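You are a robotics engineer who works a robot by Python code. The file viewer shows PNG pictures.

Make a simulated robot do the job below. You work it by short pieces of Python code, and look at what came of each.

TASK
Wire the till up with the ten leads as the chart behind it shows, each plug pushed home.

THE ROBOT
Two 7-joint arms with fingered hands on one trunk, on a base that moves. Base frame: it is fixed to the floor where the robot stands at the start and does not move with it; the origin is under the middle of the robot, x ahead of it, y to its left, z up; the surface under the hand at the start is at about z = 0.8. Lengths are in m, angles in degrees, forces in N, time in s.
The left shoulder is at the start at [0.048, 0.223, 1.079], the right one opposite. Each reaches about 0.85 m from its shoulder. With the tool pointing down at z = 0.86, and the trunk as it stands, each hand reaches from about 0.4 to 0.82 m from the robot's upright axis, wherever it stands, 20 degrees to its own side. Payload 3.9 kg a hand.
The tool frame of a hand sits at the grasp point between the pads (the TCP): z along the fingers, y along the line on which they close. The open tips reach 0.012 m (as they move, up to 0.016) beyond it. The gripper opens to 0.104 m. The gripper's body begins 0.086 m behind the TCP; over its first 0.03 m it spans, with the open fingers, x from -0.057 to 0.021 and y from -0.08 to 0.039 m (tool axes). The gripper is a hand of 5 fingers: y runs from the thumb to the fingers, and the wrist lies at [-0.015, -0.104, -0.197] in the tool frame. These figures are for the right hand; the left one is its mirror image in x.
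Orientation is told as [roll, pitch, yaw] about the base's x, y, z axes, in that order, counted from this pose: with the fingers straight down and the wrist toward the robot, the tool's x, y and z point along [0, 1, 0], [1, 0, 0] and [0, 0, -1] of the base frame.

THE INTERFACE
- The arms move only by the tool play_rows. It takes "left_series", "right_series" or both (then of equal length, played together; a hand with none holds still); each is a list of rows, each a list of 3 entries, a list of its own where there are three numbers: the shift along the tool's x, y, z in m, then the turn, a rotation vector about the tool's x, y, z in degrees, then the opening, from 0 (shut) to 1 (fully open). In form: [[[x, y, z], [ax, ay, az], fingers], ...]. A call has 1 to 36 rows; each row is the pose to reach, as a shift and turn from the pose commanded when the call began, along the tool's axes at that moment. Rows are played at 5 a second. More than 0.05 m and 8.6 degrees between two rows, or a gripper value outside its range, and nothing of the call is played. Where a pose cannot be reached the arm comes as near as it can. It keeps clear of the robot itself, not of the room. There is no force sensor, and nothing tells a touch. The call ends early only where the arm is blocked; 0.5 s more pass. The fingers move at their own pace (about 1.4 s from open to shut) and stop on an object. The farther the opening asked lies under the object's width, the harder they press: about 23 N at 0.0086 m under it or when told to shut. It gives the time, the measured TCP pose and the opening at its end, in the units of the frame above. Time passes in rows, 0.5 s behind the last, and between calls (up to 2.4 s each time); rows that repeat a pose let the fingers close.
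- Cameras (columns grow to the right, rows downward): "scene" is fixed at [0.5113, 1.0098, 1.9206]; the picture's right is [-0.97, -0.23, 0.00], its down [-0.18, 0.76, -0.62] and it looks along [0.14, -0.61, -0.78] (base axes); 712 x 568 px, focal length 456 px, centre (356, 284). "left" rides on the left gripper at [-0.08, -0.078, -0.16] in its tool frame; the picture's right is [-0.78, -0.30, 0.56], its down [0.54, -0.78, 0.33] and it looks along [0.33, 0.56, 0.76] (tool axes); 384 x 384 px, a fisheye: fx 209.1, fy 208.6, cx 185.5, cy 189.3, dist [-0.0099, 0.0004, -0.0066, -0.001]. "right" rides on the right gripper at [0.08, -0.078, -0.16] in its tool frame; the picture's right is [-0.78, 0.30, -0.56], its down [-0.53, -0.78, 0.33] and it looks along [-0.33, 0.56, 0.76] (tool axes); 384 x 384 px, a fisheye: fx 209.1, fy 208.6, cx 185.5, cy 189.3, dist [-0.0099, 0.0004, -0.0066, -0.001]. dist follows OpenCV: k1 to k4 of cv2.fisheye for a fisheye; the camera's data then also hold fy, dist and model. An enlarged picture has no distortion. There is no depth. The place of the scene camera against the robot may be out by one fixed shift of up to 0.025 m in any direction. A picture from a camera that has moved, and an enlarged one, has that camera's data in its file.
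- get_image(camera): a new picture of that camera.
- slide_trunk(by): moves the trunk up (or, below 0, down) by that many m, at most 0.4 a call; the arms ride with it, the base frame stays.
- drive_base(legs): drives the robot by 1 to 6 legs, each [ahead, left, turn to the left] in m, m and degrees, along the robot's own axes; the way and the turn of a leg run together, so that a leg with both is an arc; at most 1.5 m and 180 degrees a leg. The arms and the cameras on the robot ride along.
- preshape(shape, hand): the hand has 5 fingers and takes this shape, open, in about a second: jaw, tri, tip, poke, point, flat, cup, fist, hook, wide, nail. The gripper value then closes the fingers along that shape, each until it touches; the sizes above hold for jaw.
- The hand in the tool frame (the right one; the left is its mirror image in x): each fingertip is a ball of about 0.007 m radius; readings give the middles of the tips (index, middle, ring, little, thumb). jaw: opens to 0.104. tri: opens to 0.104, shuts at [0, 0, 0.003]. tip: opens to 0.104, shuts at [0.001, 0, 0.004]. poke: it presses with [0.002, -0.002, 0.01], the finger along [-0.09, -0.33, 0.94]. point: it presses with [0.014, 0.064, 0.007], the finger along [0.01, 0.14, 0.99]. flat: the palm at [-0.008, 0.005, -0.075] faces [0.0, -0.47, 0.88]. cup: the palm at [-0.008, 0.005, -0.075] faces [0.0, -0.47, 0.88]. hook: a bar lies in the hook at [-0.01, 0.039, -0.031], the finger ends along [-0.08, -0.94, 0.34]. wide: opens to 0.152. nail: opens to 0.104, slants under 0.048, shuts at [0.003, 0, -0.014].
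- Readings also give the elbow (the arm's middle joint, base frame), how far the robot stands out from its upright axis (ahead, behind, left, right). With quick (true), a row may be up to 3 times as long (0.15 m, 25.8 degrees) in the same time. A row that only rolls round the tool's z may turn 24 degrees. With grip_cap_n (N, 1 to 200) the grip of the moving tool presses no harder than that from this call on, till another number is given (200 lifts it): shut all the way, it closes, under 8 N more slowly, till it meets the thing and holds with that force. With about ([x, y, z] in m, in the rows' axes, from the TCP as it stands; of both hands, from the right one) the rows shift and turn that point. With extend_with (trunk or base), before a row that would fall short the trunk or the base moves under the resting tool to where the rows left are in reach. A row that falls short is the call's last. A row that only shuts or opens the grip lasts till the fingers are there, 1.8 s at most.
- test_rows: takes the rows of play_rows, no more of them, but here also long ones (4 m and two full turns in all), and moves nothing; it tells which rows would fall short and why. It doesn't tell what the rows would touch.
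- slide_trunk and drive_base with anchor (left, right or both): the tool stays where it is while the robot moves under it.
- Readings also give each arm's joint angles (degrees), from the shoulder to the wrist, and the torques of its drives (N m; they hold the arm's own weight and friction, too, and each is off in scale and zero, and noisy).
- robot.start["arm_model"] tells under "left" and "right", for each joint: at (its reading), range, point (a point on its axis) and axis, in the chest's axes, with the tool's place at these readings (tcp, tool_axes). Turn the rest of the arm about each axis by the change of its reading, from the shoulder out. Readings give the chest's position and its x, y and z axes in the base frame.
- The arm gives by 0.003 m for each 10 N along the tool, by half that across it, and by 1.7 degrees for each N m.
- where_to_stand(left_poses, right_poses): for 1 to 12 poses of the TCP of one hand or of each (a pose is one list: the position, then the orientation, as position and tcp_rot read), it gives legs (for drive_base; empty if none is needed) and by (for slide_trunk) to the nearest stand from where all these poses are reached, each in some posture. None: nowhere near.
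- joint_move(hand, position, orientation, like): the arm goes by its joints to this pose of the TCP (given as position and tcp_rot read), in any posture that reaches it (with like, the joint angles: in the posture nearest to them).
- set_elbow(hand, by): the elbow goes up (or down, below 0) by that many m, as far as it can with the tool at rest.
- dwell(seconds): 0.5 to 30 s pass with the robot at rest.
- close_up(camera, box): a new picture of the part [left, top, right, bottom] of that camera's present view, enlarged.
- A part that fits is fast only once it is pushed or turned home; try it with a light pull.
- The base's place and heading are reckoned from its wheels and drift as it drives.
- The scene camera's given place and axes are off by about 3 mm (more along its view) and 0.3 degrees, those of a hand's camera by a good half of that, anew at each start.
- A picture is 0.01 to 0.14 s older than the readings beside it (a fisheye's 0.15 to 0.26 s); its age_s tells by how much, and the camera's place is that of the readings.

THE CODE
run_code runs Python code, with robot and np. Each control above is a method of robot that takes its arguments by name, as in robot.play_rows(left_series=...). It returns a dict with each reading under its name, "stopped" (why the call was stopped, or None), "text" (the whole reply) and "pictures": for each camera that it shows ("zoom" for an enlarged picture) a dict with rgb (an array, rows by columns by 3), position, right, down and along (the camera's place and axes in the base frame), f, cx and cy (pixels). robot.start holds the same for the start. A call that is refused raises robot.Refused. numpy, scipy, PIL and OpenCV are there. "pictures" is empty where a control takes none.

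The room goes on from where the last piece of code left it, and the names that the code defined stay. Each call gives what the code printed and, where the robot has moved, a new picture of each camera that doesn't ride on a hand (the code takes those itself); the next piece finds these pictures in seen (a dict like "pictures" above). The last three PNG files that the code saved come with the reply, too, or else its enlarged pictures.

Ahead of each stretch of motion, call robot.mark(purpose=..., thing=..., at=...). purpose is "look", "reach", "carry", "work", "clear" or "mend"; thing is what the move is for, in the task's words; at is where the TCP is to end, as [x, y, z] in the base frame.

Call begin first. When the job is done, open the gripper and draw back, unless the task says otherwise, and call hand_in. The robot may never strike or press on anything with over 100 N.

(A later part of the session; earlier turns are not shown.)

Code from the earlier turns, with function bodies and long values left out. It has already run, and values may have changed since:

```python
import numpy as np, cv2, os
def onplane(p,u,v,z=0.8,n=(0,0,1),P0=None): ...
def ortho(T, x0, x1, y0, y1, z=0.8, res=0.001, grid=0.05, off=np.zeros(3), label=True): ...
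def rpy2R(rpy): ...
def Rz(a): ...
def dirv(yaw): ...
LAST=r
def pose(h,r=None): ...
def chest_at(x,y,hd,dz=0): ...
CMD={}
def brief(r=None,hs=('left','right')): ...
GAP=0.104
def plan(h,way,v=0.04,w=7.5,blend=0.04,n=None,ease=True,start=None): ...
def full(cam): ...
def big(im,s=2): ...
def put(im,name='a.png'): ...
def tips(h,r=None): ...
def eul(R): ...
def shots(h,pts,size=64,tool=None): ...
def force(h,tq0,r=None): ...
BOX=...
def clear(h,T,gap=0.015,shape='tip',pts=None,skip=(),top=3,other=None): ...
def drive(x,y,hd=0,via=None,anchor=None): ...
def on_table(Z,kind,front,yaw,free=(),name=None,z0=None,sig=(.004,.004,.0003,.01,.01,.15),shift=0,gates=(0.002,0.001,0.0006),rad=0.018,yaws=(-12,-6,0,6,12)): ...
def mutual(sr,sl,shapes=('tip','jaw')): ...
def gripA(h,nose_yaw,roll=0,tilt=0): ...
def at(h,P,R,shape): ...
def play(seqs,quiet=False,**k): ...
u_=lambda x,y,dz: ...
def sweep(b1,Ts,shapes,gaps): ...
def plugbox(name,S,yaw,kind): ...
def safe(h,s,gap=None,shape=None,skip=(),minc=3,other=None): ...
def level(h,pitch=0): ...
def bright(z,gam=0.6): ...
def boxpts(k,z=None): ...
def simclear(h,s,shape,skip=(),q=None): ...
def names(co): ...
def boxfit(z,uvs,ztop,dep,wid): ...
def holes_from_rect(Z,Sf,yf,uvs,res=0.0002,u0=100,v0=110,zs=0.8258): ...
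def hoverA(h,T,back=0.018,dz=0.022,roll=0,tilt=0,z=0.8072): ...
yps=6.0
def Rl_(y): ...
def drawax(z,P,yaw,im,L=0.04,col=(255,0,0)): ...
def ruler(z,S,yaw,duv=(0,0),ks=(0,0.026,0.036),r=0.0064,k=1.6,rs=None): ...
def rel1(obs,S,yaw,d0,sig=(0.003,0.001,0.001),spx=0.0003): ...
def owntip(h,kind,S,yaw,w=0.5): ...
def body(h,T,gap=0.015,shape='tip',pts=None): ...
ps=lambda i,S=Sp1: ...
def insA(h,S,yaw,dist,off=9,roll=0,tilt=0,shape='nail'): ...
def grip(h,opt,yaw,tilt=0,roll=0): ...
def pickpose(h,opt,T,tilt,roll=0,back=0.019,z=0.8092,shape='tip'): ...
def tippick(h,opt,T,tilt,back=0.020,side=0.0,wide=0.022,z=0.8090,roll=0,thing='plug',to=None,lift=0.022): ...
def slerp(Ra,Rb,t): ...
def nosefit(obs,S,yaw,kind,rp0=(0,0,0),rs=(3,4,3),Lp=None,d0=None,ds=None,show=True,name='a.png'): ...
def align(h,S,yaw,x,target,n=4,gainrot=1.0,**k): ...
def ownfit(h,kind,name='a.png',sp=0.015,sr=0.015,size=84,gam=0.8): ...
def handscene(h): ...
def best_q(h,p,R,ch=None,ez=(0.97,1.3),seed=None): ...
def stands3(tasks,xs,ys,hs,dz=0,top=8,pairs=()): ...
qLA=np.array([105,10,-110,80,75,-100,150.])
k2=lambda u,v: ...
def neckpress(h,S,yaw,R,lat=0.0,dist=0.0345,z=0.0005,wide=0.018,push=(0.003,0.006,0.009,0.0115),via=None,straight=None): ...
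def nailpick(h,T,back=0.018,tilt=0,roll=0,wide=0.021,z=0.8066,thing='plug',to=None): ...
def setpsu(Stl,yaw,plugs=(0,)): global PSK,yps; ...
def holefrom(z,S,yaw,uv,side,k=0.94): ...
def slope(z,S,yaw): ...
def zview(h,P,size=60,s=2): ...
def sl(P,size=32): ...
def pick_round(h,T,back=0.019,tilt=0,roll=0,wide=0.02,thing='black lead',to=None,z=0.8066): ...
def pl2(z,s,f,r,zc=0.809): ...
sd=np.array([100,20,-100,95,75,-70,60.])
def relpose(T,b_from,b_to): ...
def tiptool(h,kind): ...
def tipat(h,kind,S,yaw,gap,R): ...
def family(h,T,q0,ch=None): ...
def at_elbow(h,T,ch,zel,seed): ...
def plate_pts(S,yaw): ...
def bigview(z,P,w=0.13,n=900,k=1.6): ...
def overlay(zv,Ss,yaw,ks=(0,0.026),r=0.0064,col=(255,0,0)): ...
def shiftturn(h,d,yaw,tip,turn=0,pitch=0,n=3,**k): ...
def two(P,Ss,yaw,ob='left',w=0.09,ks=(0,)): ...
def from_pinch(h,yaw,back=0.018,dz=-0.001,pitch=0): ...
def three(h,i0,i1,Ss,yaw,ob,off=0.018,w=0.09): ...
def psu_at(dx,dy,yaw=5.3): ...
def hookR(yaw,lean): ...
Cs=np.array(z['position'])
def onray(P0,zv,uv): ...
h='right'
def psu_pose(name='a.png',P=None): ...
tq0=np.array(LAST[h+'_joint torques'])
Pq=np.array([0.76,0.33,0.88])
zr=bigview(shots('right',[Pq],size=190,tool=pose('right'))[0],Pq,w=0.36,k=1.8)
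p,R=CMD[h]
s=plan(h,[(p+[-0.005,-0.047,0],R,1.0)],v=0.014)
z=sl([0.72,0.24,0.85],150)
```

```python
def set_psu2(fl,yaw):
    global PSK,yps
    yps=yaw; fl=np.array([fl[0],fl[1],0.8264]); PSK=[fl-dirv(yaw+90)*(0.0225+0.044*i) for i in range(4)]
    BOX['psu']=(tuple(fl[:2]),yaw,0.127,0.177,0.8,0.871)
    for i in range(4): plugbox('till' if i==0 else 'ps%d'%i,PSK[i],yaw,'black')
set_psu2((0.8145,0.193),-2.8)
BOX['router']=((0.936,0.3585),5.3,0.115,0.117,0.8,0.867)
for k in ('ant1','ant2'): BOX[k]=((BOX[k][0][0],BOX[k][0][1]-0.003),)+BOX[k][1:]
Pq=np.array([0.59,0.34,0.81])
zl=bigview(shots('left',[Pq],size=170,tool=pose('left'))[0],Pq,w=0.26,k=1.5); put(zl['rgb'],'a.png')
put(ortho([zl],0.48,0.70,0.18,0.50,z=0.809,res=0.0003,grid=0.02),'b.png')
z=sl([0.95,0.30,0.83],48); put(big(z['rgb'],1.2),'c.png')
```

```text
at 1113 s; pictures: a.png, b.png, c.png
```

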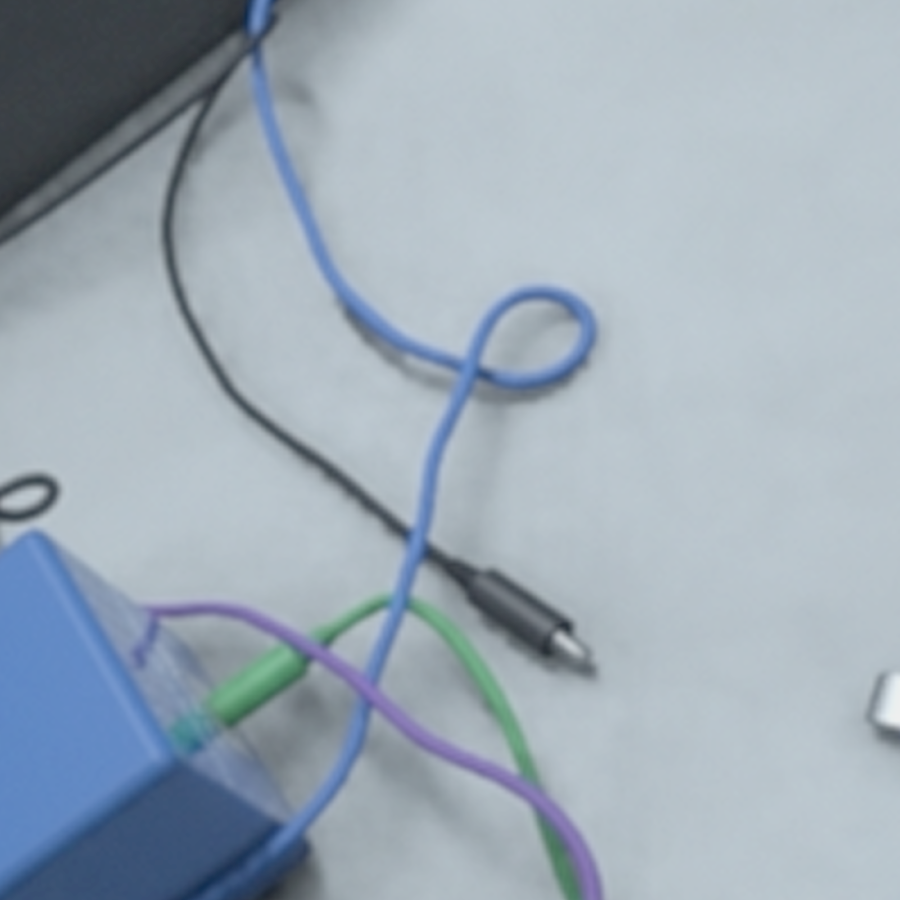

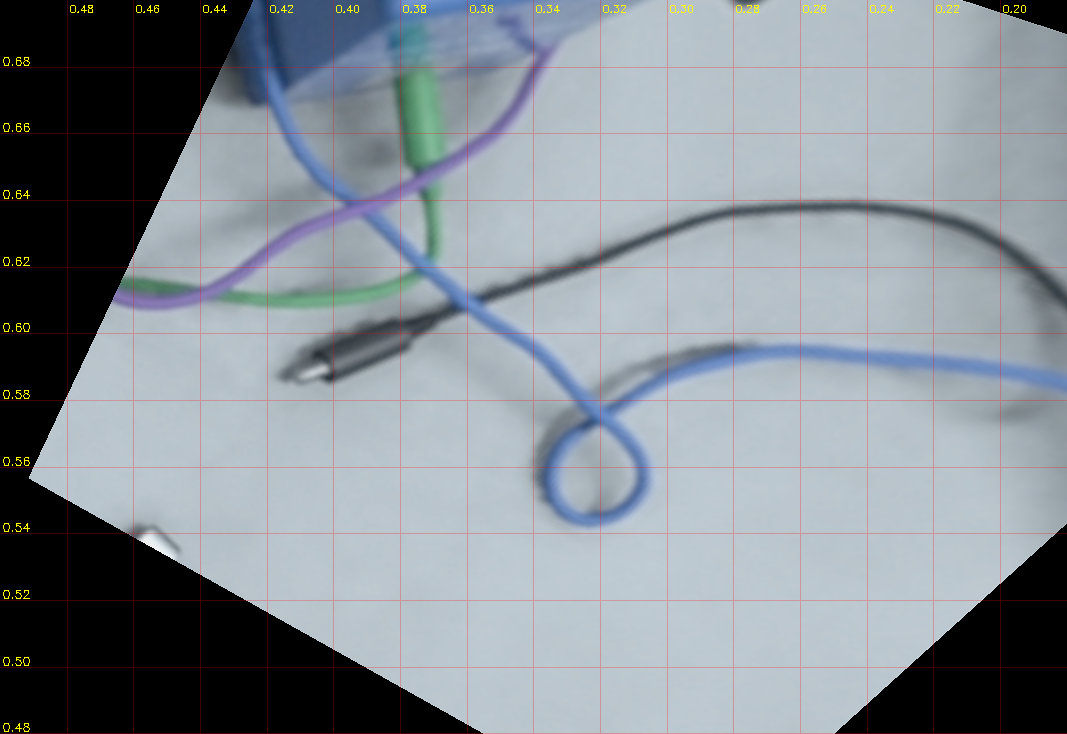

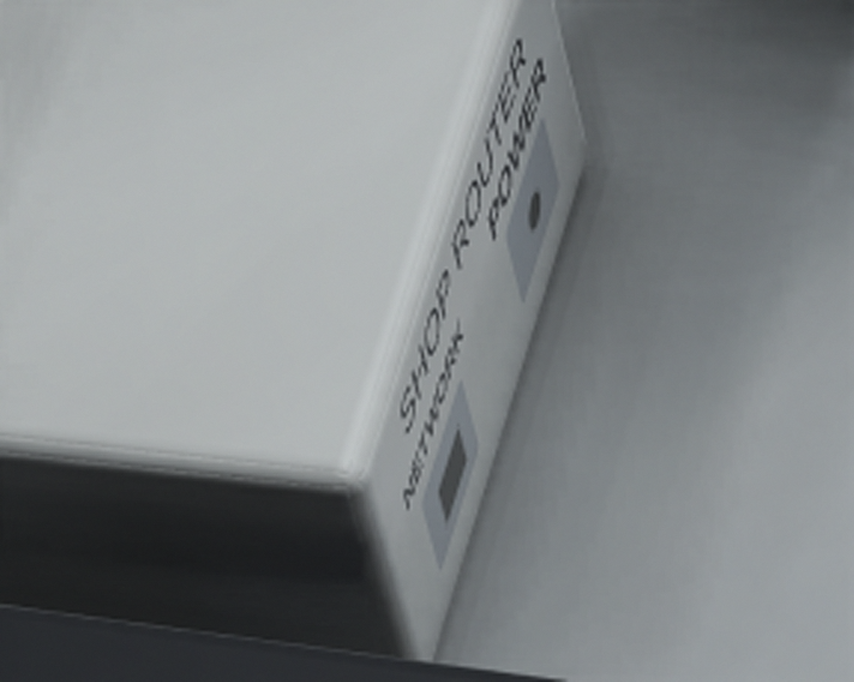

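```python
RP=onplane(z,534/1.2,211/1.2,0.826); RN=onplane(z,452/1.2,475/1.2,0.826); yro=np.degrees(np.arctan2(*(RN-RP)[[1,0]]))-90; print(RP,RN,yro)
Tc=pl2(zl,1,(556,640),(482,584))
for tilt in (8,12,16):
    for roll in (0,8,16,22):
        Ti=insA('right',RP,yro,0.012,off=4,roll=roll,tilt=tilt)
        S_,N_=body('right',insA('right',RP,yro,0.034,off=2,roll=roll,tilt=tilt),0.006,'nail'); u=(Cs-RP)/np.linalg.norm(Cs-RP); D_=S_[:,:3]-(RP-dirv(yro)*0.006); dd_=np.linalg.norm(D_-np.outer(D_@u,u),axis=1)-S_[:,3]
        print(tilt,roll,clear('right',Ti,0.012,'nail',top=4),'sight',round(dd_.min()*1000),N_[dd_.argmin()])
```

```text
[0.9447 0.2677 0.826 ] [0.9392 0.3229 0.826 ] 5.62647338393532
[0.5905 0.4034 0.809 ] 110.9
8 0 [(2.6, 'router', 'thumb'), (11.6, 'ant1', 'cam'), (16.1, 'panel', 'cam'), (17.9, 'table', 'index')] sight -22 wrist
8 8 [(2.6, 'router', 'thumb'), (16.0, 'table', 'index'), (20.6, 'ant1', 'cam'), (28.2, 'psu', 'index')] sight 5 wrist
8 16 [(2.6, 'router', 'thumb'), (14.2, 'table', 'index'), (23.1, 'psu', 'middle'), (30.6, 'ant2', 'cam')] sight 8 thumb
8 22 [(2.6, 'router', 'thumb'), (12.9, 'table', 'index'), (17.6, 'psu', 'middle'), (22.4, 'ant2', 'cam')] sight 8 thumb
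12 0 [(3.6, 'router', 'thumb'), (17.8, 'table', 'index'), (19.9, 'panel', 'cam'), (24.1, 'ant1', 'cam')] sight -15 wrist
12 8 [(3.6, 'router', 'thumb'), (15.9, 'table', 'index'), (27.9, 'psu', 'index'), (32.0, 'ant1', 'cam')] sight 7 wrist
12 16 [(3.6, 'router', 'thumb'), (14.1, 'table', 'index'), (22.7, 'psu', 'middle'), (39.3, 'ant2', 'cam')] sight 10 thumb
12 22 [(3.6, 'router', 'thumb'), (12.8, 'table', 'index'), (17.5, 'psu', 'middle'), (32.8, 'ant2', 'cam')] sight 10 thumb
16 0 [(4.6, 'router', 'thumb'), (17.8, 'table', 'index'), (26.4, 'panel', 'cam'), (31.0, 'psu', 'index')] sight -6 wrist
16 8 [(4.6, 'router', 'thumb'), (15.9, 'table', 'index'), (27.7, 'psu', 'index'), (43.7, 'ant1', 'cam')] sight 12 wrist
16 16 [(4.6, 'router', 'thumb'), (14.1, 'table', 'index'), (22.4, 'psu', 'middle'), (49.1, 'ant2', 'cam')] sight 12 thumb
16 22 [(4.5, 'router', 'thumb'), (12.8, 'table', 'index'), (17.7, 'psu', 'middle'), (43.7, 'ant2', 'cam')] sight 12 thumb
at 1113 s; pictures: none, as the robot has not moved
```

```python
Ti=insA('right',RP,yro,0.012,off=7,roll=12,tilt=10)
Tp=hoverA('right',Tc,0.019,0,0,10); Tp2=hoverA('right',(np.array([0.49,0.37,0.809]),Rz(125)),0.019,0,0,10)
def row_(h,Ts,seeds,zs,x,y,hd):
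    ch=chest_at(x,y,hd,0); o=[at_elbow(h,T_,ch,ze,s_) for T_,s_,ze in zip(Ts,seeds,zs)]
    print(hd,x,y,[None if a is None else (np.round(a[0][[1,2,3,5,6]]).astype(int).tolist(),round(a[1])) for a in o])
for hd in (10,):
  for x in (0.14,0.2,0.26,0.3):
    for y in (0.22,0.3,0.38,0.46):
        row_('right',(Tp,Tp2,Ti),(sd,sd,qLA),(1.13,1.13,1.12),x,y,hd)
```

```text
10 0.14 0.22 [([8, -119, 104, -54, 109], 29), ([13, -119, 123, -57, 111], 42), None]
10 0.14 0.3 [([22, -121, 116, -54, 108], 29), ([27, -124, 134, -55, 109], 48), None]
10 0.14 0.38 [([37, -125, 125, -51, 104], 38), ([44, -132, 141, -50, 101], 68), None]
10 0.14 0.46 [([52, -132, 129, -45, 95], 59), ([64, -147, 144, -39, 85], 104), None]
10 0.2 0.22 [([5, -118, 113, -62, 119], 26), ([6, -119, 130, -66, 121], 23), None]
10 0.2 0.3 [([19, -121, 126, -63, 119], 26), ([20, -125, 142, -66, 121], 24), None]
10 0.2 0.38 [([35, -127, 135, -60, 115], 25), ([38, -135, 151, -61, 114], 32), ([0, -157, 28, -76, 123], 75)]
10 0.2 0.46 [([52, -136, 141, -53, 105], 35), None, ([14, -146, 40, -73, 124], 94)]
10 0.26 0.22 [([0, -117, 120, -71, 128], 27), ([-3, -118, 135, -75, 132], 31), ([-17, -157, 20, -85, 134], 11)]
10 0.26 0.3 [([13, -121, 134, -72, 129], 29), ([7, -126, 149, -78, 135], 37), ([4, -131, 48, -83, 145], 35)]
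10 0.26 0.38 [([29, -128, 144, -70, 126], 27), None, ([19, -123, 61, -84, 145], 38)]
10 0.26 0.46 [([49, -139, 151, -63, 116], 25), None, ([30, -122, 67, -82, 142], 46)]
10 0.3 0.22 [([-4, -116, 124, -76, 134], 34), ([-11, -117, 137, -80, 140], 37), ([-6, -130, 47, -85, 151], 26)]
10 0.3 0.3 [([7, -121, 138, -78, 137], 37), ([-4, -125, 151, -86, 146], 41), ([11, -120, 64, -87, 155], 27)]
10 0.3 0.38 [([21, -129, 150, -78, 136], 42), None, ([25, -118, 75, -87, 154], 30)]
10 0.3 0.46 [None, None, ([36, -118, 80, -86, 149], 38)]
at 1113 s; pictures: none, as the robot has not moved
```

```python
robot.mark(purpose='reach',thing='black lead for the router, router end',at=[0.598,0.385,0.80])
p,R=CMD[h]
s=plan(h,[(p+[0,0.02,0.004],R,1.0,0.01),(p+[-0.005,0.03,0.06],R,0.6,0.03),(np.array([0.85,0.2,0.99]),rpy2R([0,0,75]),0.02/GAP)])
if safe(h,s[2:],shape='tip'):
    play({h:s},quiet=True)
    sweep((0.17,0.30,10),{k:pose(k) for k in ('left','right')},{'left':'nail','right':'nail'},{'left':0.02,'right':0.02})
    drive(0.17,0.30,10); brief()
    Th=hoverA(h,Tc,0.015,0.05,0,10); p,R=CMD[h]
    s=plan(h,[(np.array([0.62,0.35,0.97]),slerp(R,Th[1],0.8),0.012/GAP,0.05),(Th[0],Th[1],0.012/GAP)])
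    mutual(s,[CMD['left']+(0.2,)]*len(s),('nail','nail'))
    if safe(h,s): play({h:s},quiet=True)
    brief()
    Z=shots(h,[Tc[0]-Tc[1][:,0]*0.012],size=120,tool=pose(h))
    T2=on_table(Z,'black',Tc[0],eul(Tc[1])[2],name='a.png',z0=0.8025,rad=0.012)
    put(big(bright(Z[0])['rgb'],2.2),'b.png')
```

```text
right 7 rows; clear (32.7, 'psu', 'index', 0) q [ 122.   36. -109.   79.  128.  -57.  -31.] OK
sweep left (144.1, 'speaker', 'index')
sweep right (72.2, 'printer', 'thumb')
base [0.1692, 0.2961, 10.4] None
left [0.5703 0.582  1.0199] [0.1, 0.0, -85.5] gap 0.0194 q [113  57 -84  96 130 -84 -51] elb [0.32 0.82 1.13] err mm [0. 0. 0.] deg 0.0
right [0.7632 0.2817 0.9908] [0.0, 0.0, 75.4] gap 0.0198 q [ 123   36 -110   79  129  -57  -32] elb [ 0.54 -0.04  1.18] err mm [0. 0. 0.] deg 0.0
mutual (119.4, 'other index', 'cam')
right 11 rows; clear (30.4, 'speaker', 'index', 9) q [ 134.    9. -135.  122.   50.  -41.  128.] OK
left [0.571  0.5821 1.0197] [0.1, 0.0, -85.5] gap 0.0194 q [113  57 -84  97 130 -84 -51] elb [0.32 0.82 1.12] err mm [ 0.7  0.1 -0.2] deg 0.0
right [0.5965 0.3897 0.8413] [10.0, -0.2, 20.9] gap 0.0127 q [ 125   18 -125  123   52  -52  116] elb [0.56 0.06 1.2 ] err mm [-0.4  0.3 -0.9] deg 0.2
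black front [0.5869 0.4022 0.809 ] rpy [ -0.1   0.1 113.2] (120, 0.22, array([], dtype=float64)) {}
at 1120 s; pictures: scene, a.png, b.png
```

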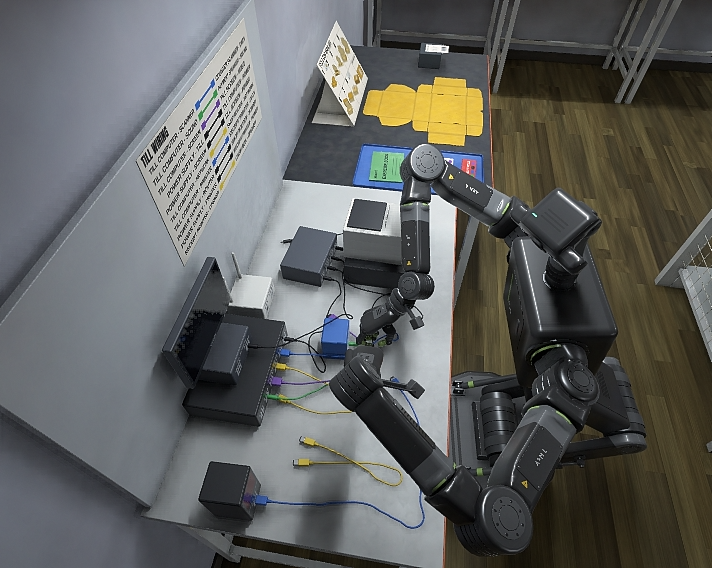

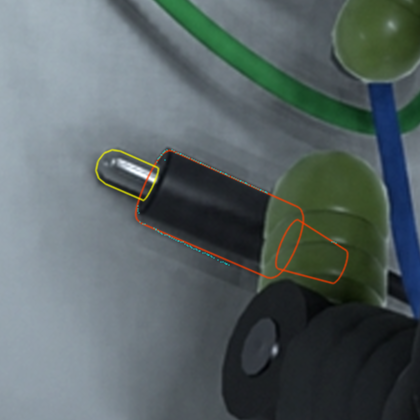

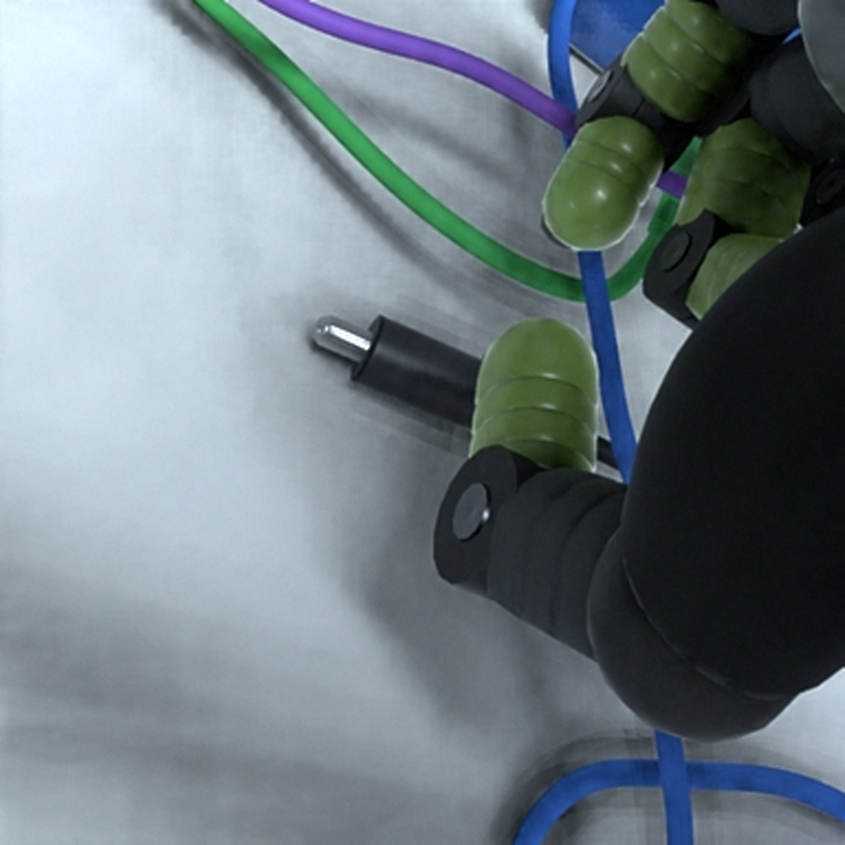

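```python
def slide(h,T,dl,back=0.013,tilt=4,roll=0,turn=0,z=0.8165):
    yw=eul(T[1])[2]; lag=pose(h)[0]-CMD[h][0]; lag[2]=0
    P=T[0]-dirv(yw)*back-lag; P[2]=z; R=gripA(h,yw,roll,tilt); Ts=at(h,P,R,'nail'); o=0.006/GAP; R2=Rz(turn)@R; Te=at(h,P+dl,R2,'nail')
    s=plan(h,[(Ts[0]+[0,0,0.012],R,o,0.004),(Ts[0],R,o)],n=4)
    s+=plan(h,[(Te[0],R2,o)],n=5,v=0.012,start=s[-1])
    s+=plan(h,[(Te[0]+[0,0,0.018],R2,0.02/GAP)],n=3,start=s[-1])
    play({h:s},quiet=True); brief()
dl=dirv(195)*0.042
slide(h,T2,dl,back=0.014,tilt=8,turn=8)
Z=shots(h,[T2[0]+dl-T2[1][:,0]*0.012],size=120,tool=pose(h))
put(big(bright(Z[0])['rgb'],2.2),'b.png')
T3=on_table(Z,'black',T2[0]+dl,125,name='a.png',z0=0.8025,rad=0.012)
```

```text
left [0.5713 0.5823 1.0193] [0.1, 0.0, -85.5] gap 0.0194 q [113  57 -84  96 130 -84 -51] elb [0.32 0.82 1.13] err mm [ 1.   0.3 -0.6] deg 0.0
right [0.5539 0.3776 0.818 ] [8.0, -0.3, 31.2] gap 0.0204 q [ 122   18 -127  129   42  -52  116] elb [0.56 0.05 1.19] err mm [ 0.3 -0.2 -1.5] deg 0.3
black front [0.5608 0.389  0.8089] rpy [ -0.    0.  137.5] (12, 0.17, array([], dtype=float64)) {}
at 1123 s; pictures: scene, b.png, a.png
```

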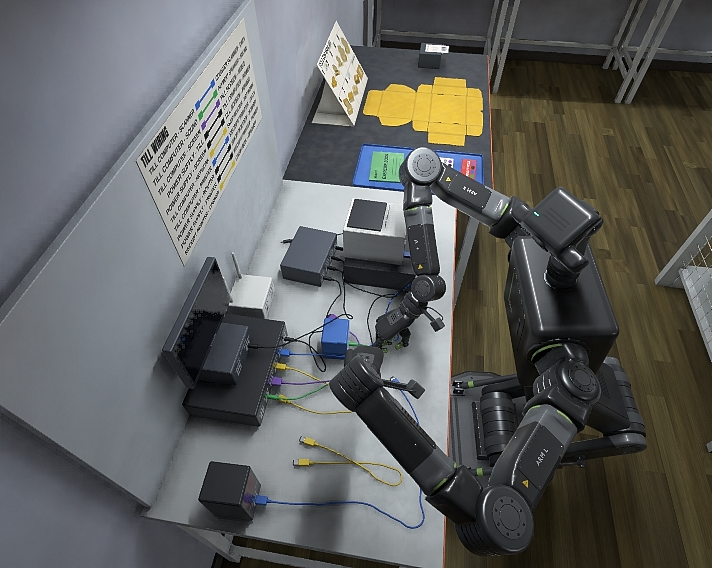

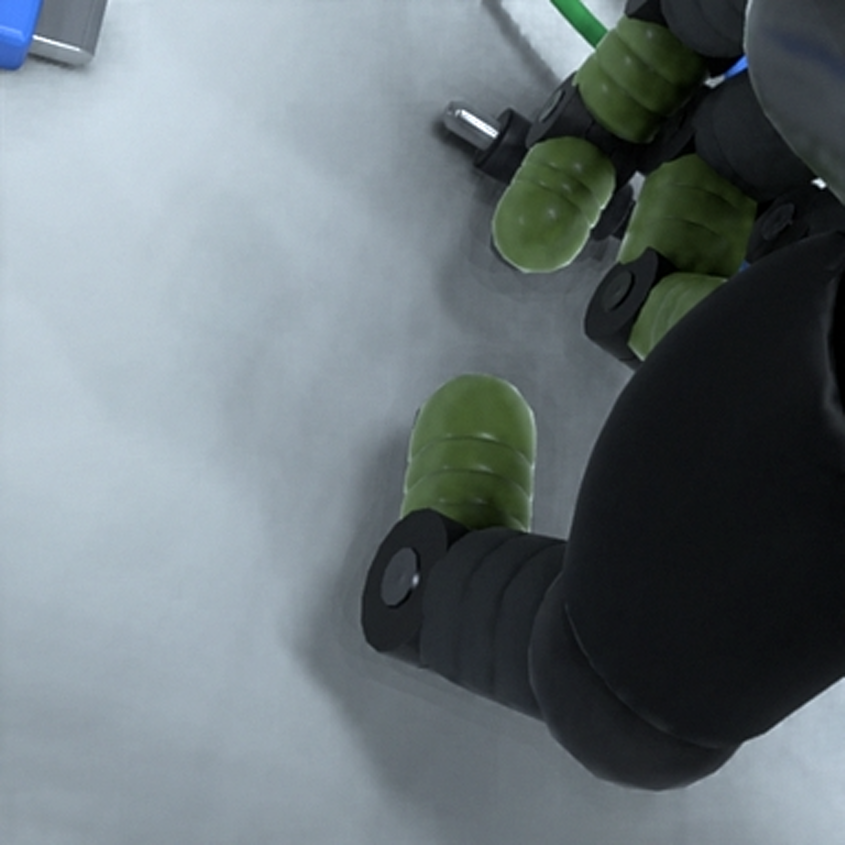

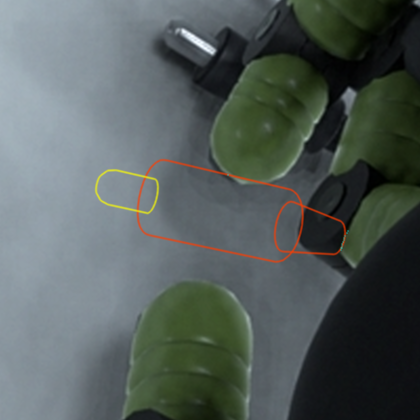

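```python
Ta=pl2(Z[0],2.2,(448,113),(620,215)); print(onplane(Z[0],499/2.2,144/2.2,0.809))
Pq=np.array([0.585,0.385,0.81])
zl=bigview(shots('left',[Pq],size=100,tool=pose('left'))[0],Pq,w=0.14,k=1.7); put(zl['rgb'],'a.png')
put(ortho([zl],0.52,0.66,0.30,0.46,z=0.809,res=0.0002,grid=0.02),'b.png')
```

```text
[0.5828 0.4115 0.809 ] 120.2
[0.5879 0.4024 0.809 ]
at 1123 s; pictures: a.png, b.png
```

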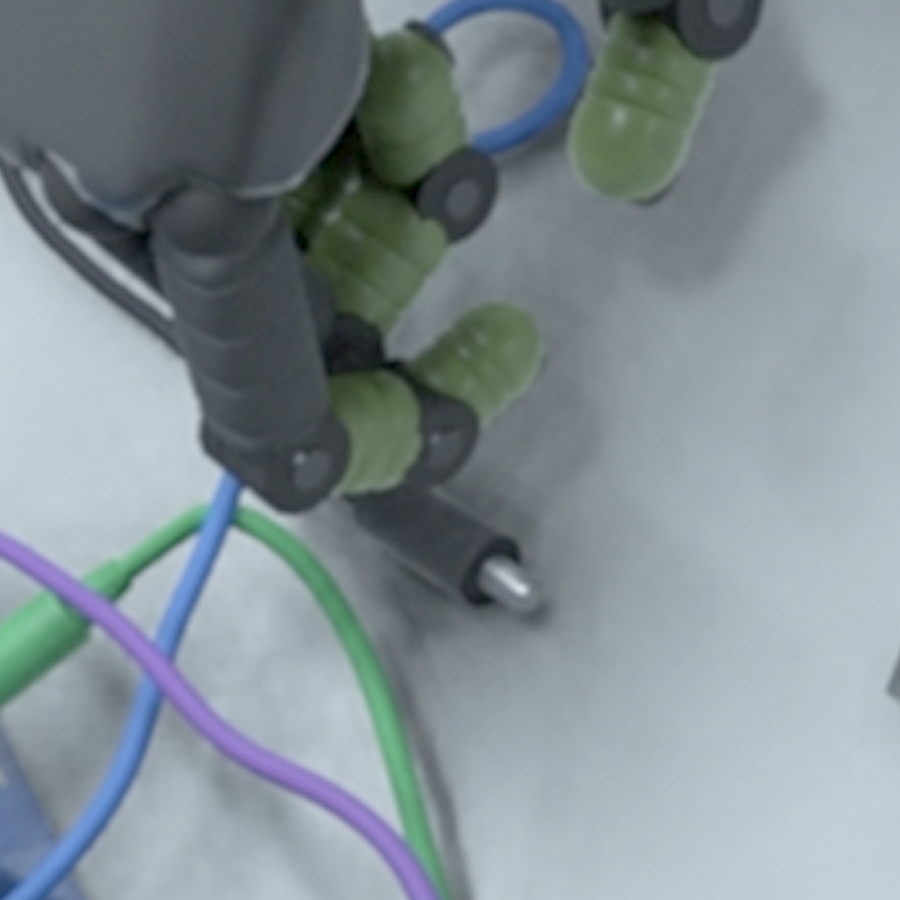

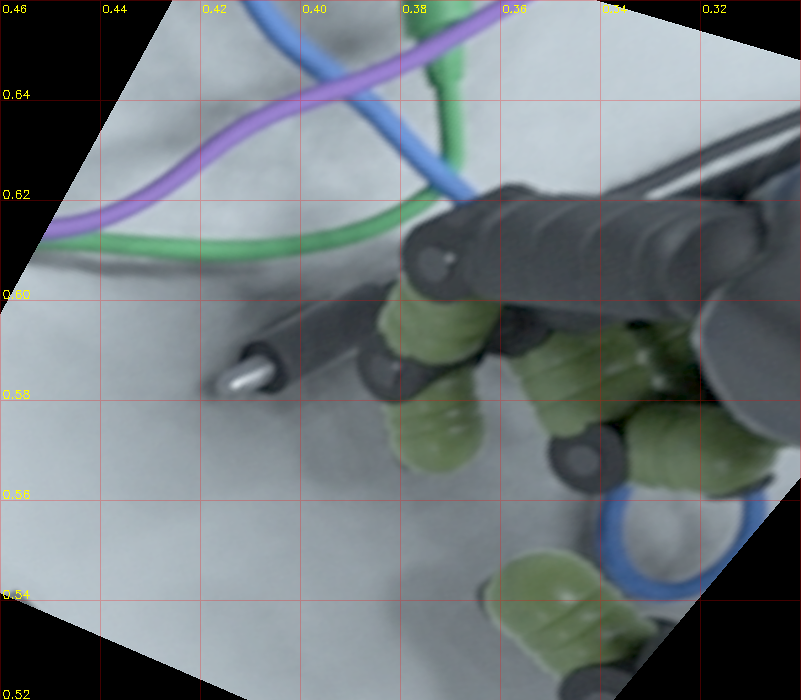

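```python
T3=(np.array([0.5878,0.4025,0.809]),Rz(118)); yw=118; R=gripA(h,yw,-3,8); P=T3[0]-dirv(yw)*0.018
f_=lambda zc:at(h,np.array([P[0],P[1],zc]),R,'nail')[0]
s=plan(h,[(f_(0.834),R,0.008/GAP,0.004),(f_(0.8215),R,0.008/GAP)],n=4)
play({h:s},quiet=True); brief()
Z=shots(h,[T3[0]-T3[1][:,0]*0.012],size=90,tool=pose(h))
T4=on_table(Z,'black',T3[0],yw,name='a.png',z0=0.8025,rad=0.004)
zl=bigview(shots('left',[Pq],size=100,tool=pose('left'))[0],Pq,w=0.14,k=1.7); put(zl['rgb'],'b.png'); print(tips(h)[[0,4]])
```

```text
left [0.5714 0.5825 1.0192] [0.1, 0.0, -85.5] gap 0.0194 q [113  57 -84  96 130 -84 -50] elb [0.32 0.82 1.12] err mm [ 1.1  0.5 -0.7] deg 0.0
right [0.5983 0.3877 0.8075] [8.1, -3.1, 28.2] gap 0.0083 q [ 120   18 -128  123   40  -50  116] elb [0.57 0.05 1.18] err mm [0.  1.1 0.9] deg 0.2
black front [0.5847 0.4046 0.809 ] rpy [  0.1   0.2 118. ] (219, 0.19, array([], dtype=float64)) {}
[[0.6047 0.3926 0.8229]
 [0.5864 0.3826 0.823 ]]
at 1125 s; pictures: scene, a.png, b.png
```

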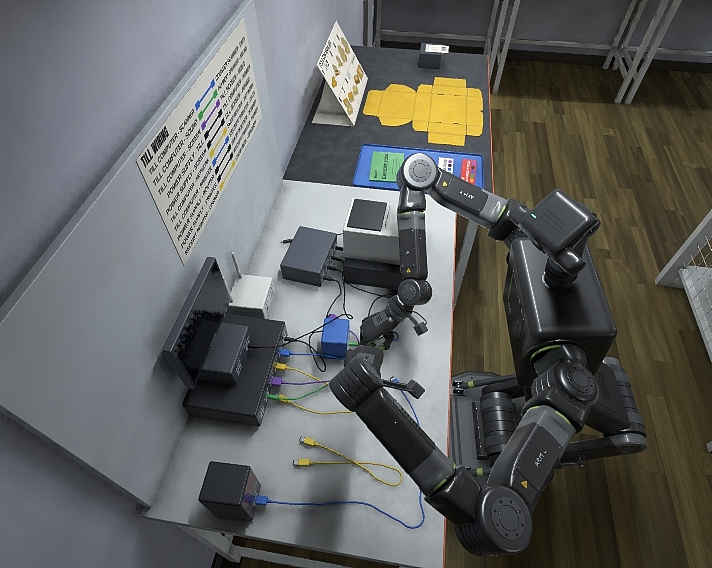

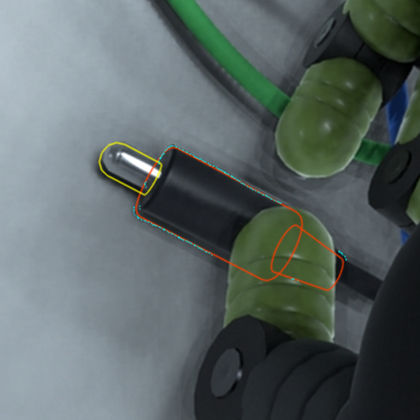

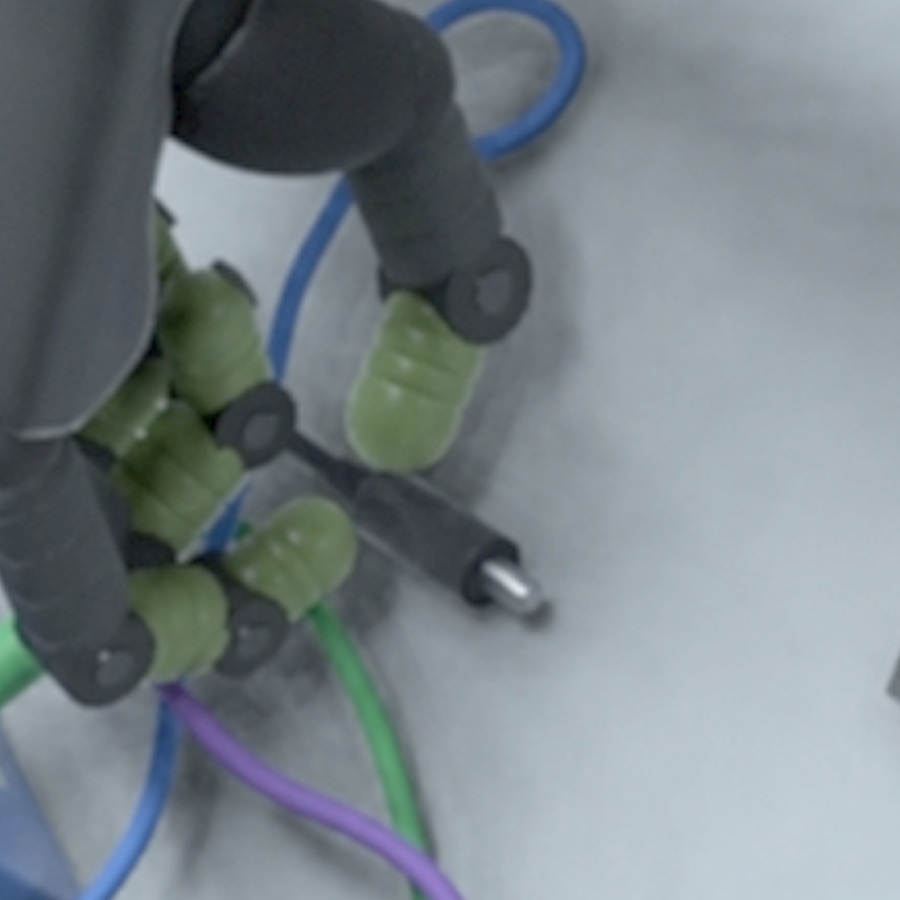

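```python
print(BOX['pl_spk'])
for roll in (-3,-7,-10):
    for tilt in (4,8):
        print(roll,tilt,clear(h,hoverA(h,T4,0.018,0,roll,tilt,z=0.8075),0.017,'nail',top=3))
```

```text
((np.float64(0.6387211663031903), np.float64(0.38558086492871113)), np.float64(8.0), 0.036, 0.011, np.float64(0.8200103139371564), np.float64(0.8310103139371563))
-3 4 [(-0.2, 'pl_spk', 'ring'), (0.2, 'table', 'thumb'), (33.1, 'speaker', 'palm')]
-3 8 [(-0.8, 'pl_spk', 'ring'), (0.1, 'table', 'thumb'), (31.4, 'speaker', 'palm')]
-7 4 [(-0.9, 'table', 'thumb'), (1.8, 'pl_spk', 'ring'), (37.1, 'speaker', 'little')]
-7 8 [(-0.9, 'table', 'thumb'), (0.8, 'pl_spk', 'ring'), (35.6, 'speaker', 'palm')]
-10 4 [(-1.7, 'table', 'thumb'), (3.5, 'pl_spk', 'ring'), (38.7, 'speaker', 'ring')]
-10 8 [(-1.8, 'table', 'thumb'), (2.3, 'pl_spk', 'ring'), (37.5, 'speaker', 'little')]
at 1125 s; pictures: none, as the robot has not moved
```

```python
ok=pick_round(h,T4,0.018,6,roll=-6,wide=0.017,thing='black lead for the router, router end',to=RP-dirv(yro)*0.03,z=0.8072)
brief()
if ok: To=ownfit(h,'black')
zl=bigview(shots('left',[Pq],size=130,tool=pose('left'))[0],Pq,w=0.19,k=1.7); put(zl['rgb'],'b.png')
```

```text
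down: force [ 1.5  0.7 -5.5] tips z [0.8089 0.8082] lag [0.9 0.1 1.8]
gap 0.0074 0.0059 [0.0039, 0.0087, -0.0132] [0.0033, -0.012, -0.0159]
left [0.5713 0.5823 1.0193] [0.1, 0.0, -85.5] gap 0.0194 q [112  57 -83  96 129 -84 -51] elb [0.32 0.82 1.13] err mm [ 1.   0.3 -0.6] deg 0.0
right [0.596  0.3879 0.8144] [6.2, -6.1, 27.8] gap 0.0059 q [ 118   17 -128  124   36  -55  118] elb [0.57 0.06 1.18] err mm [-0.1  0.2 -0.1] deg 0.3
black front [0.5831 0.4026 0.827 ] rpy [  0.4   0.1 120.2] (264, 0.23) pinch in plug frame [-17.2  -0.6   2. ]
at 1130 s; pictures: scene, a.png, b.png
```

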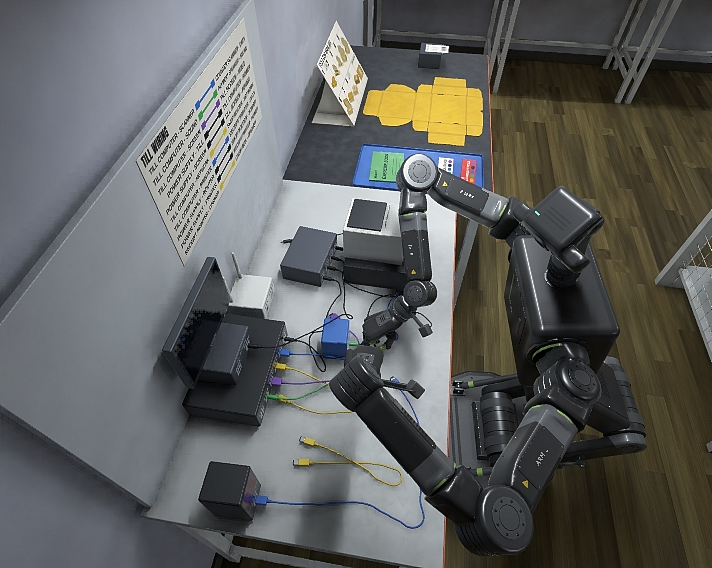

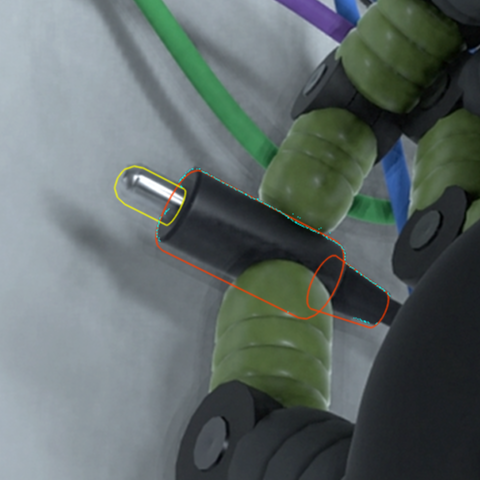

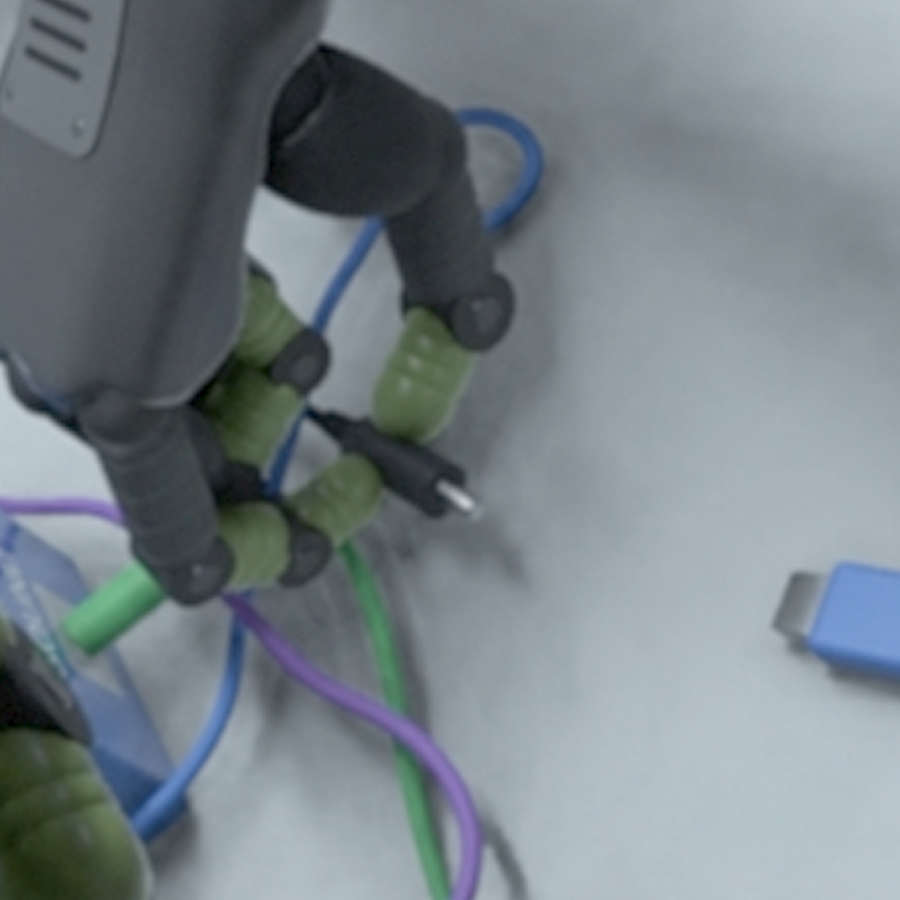

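```python
level(h,0); p,R=CMD[h]; R2=gripA(h,115,0,6)
s=plan(h,[(np.array([0.53,0.395,0.822]),R2,0,0.03),(np.array([0.49,0.385,0.90]),gripA(h,100,0,6),0)],v=0.03)
mutual(s,[CMD['left']+(0.2,)]*len(s),('nail','nail'))
if safe(h,s,gap=0.006,minc=0): play({h:s},quiet=True)
brief()
Pq=np.array([0.56,0.30,0.83])
zl=bigview(shots('left',[Pq],size=170,tool=pose('left'))[0],Pq,w=0.30,k=1.7); put(zl['rgb'],'b.png')
```

```text
mutual (146.4, 'other arm', 'cam')
right 8 rows; clear (21.5, 'pl_spk', 'ring', 0) q [ 130.    7. -108.  135.   70.  -76.  134.] OK
left [0.5713 0.5824 1.0192] [0.0, 0.0, -85.5] gap 0.0194 q [113  57 -84  96 130 -84 -51] elb [0.32 0.82 1.13] err mm [ 1.   0.4 -0.7] deg 0.1
right [0.49   0.3848 0.899 ] [6.0, -0.2, 9.9] gap 0.0053 q [ 125   10 -104  135   68  -83  132] elb [0.56 0.11 1.22] err mm [ 0.  -0.2 -1. ] deg 0.2
at 1132 s; pictures: scene, b.png
```

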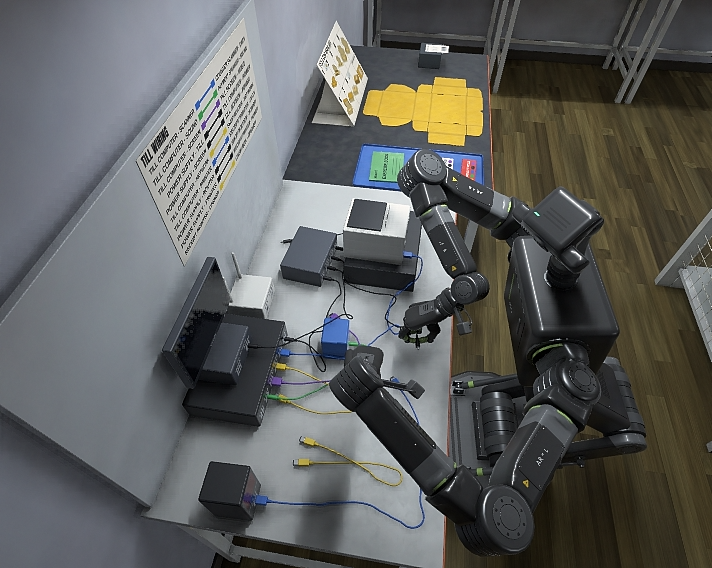

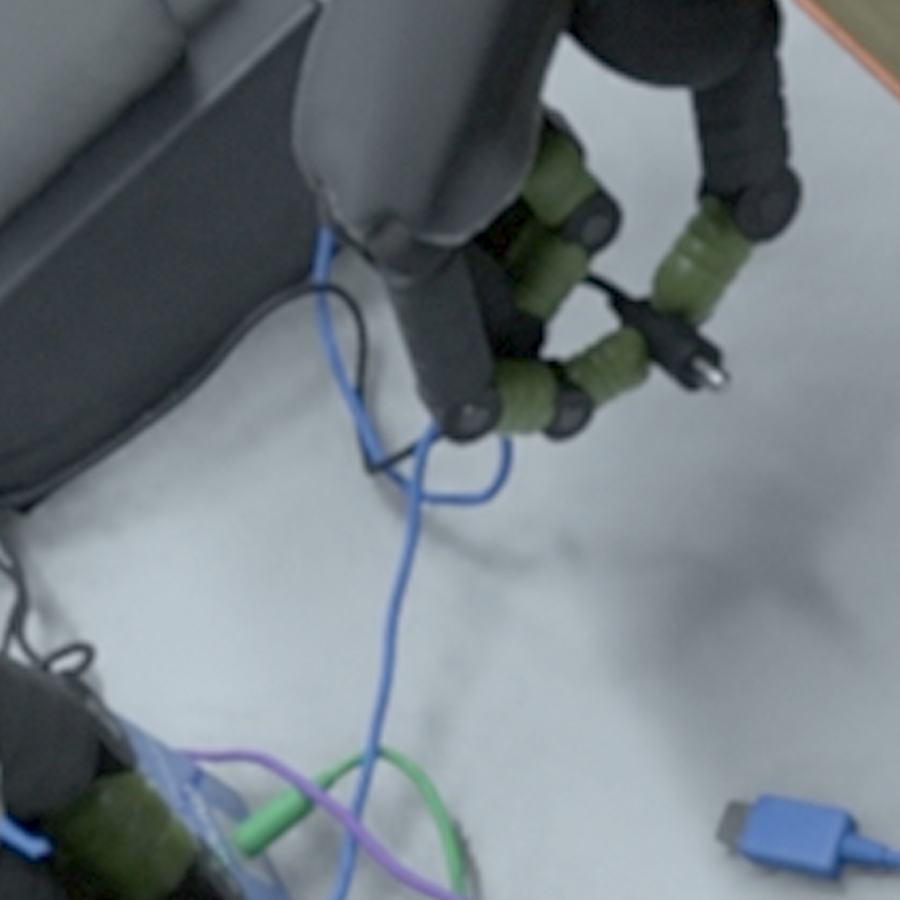

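```python
z=sl([0.56,0.27,0.84],64); put(big(bright(z)['rgb'],1.4),'a.png')
zl=bigview(shots('left',[Pq],size=84,tool=pose('left'))[0],np.array([0.57,0.27,0.83]),w=0.16,k=2.0); put(zl['rgb'],'b.png')
```

```text
at 1132 s; pictures: a.png, b.png
```

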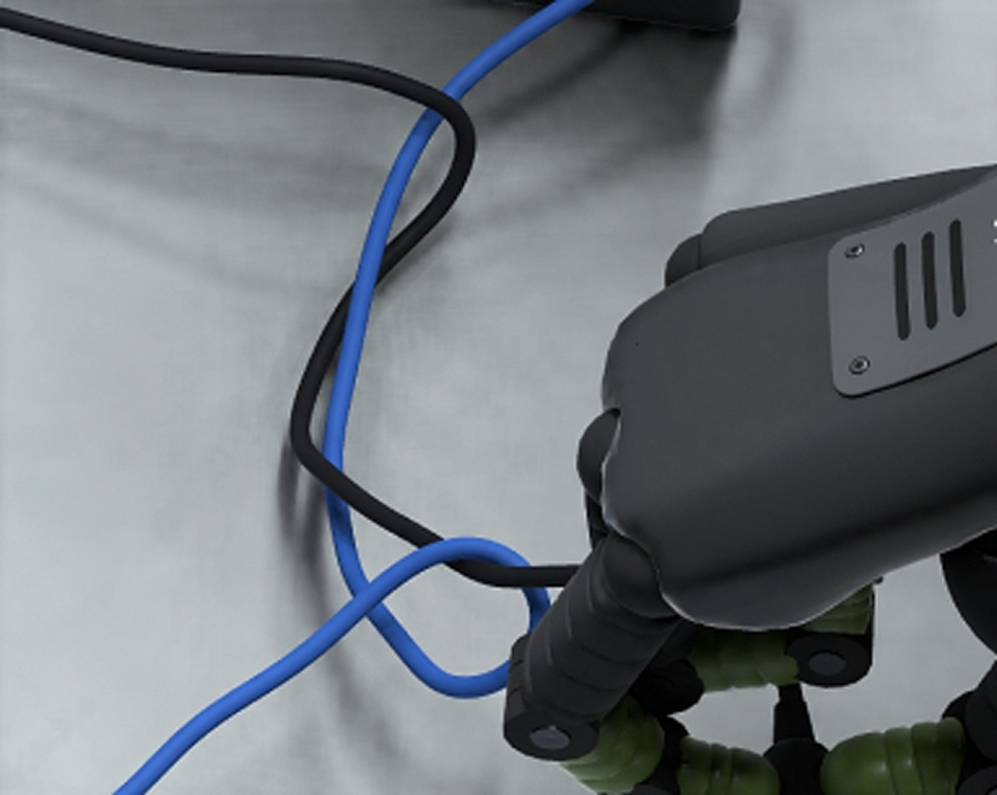

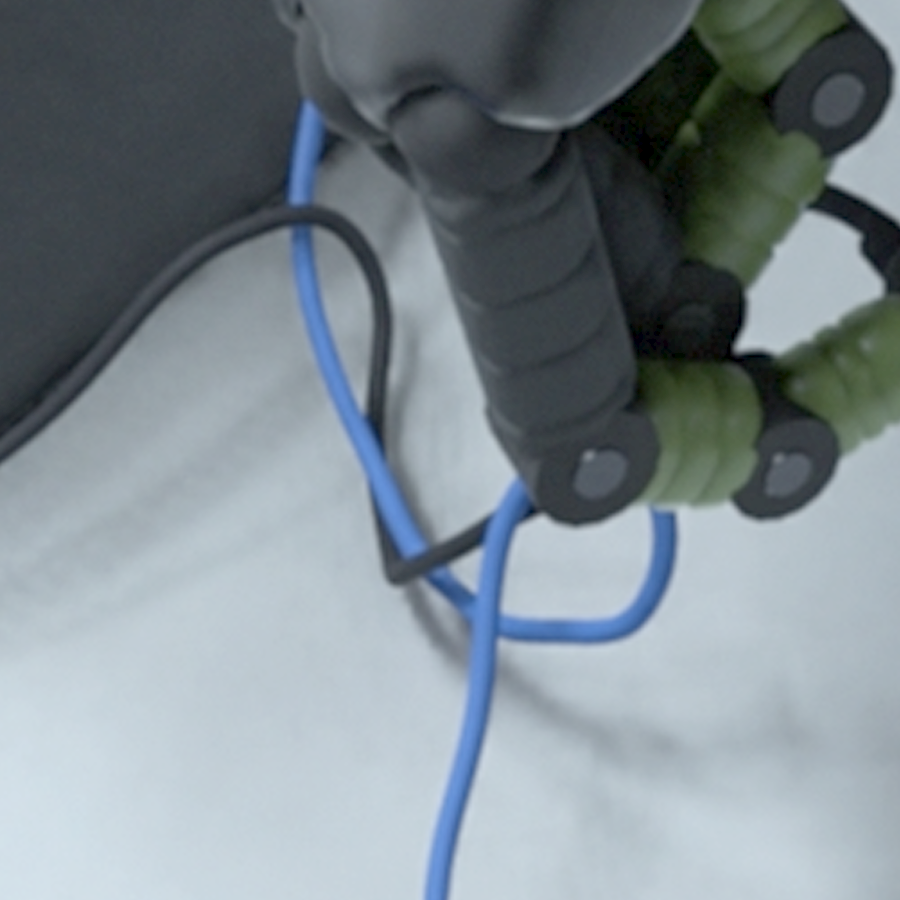

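```python
p,R=CMD[h]; R2=gripA(h,60,3,6)
s=plan(h,[(np.array([0.505,0.33,0.97]),gripA(h,85,0,6),0,0.04),(np.array([0.56,0.25,0.98]),R2,0)],v=0.03)
if safe(h,s,gap=0.006,minc=0): play({h:s},quiet=True,grip_cap_n=200)
brief()
sweep((0.28,0.34,10),{k:pose(k) for k in ('left','right')},{'left':'nail','right':'nail'},{'left':0.02,'right':0.006})
z=sl([0.58,0.28,0.87],90); put(big(bright(z)['rgb'],1.2),'a.png')
zl=bigview(shots('left',[Pq],size=150,tool=pose('left'))[0],np.array([0.58,0.28,0.87]),w=0.26,k=2.0); put(zl['rgb'],'b.png')
```

```text
right 9 rows; clear (68.1, 'printer', 'little', 8) q [ 135.   32. -102.  133.   91.  -97.  138.] OK
left [0.5708 0.5805 1.0203] [0.0, 0.0, -85.4] gap 0.0194 q [113  57 -84  96 130 -84 -51] elb [0.32 0.82 1.13] err mm [ 0.5 -1.5  0.4] deg 0.1
right [0.5609 0.2503 0.9787] [6.0, 3.0, -30.0] gap 0.0041 q [ 135   32 -102  133   91  -97  138] elb [ 0.51 -0.03  1.24] err mm [ 0.9  0.3 -1.3] deg 0.0
sweep left (187.6, 'scanner', 'thumb')
sweep right (68.1, 'printer', 'little')
at 1134 s; pictures: scene, a.png, b.png
```

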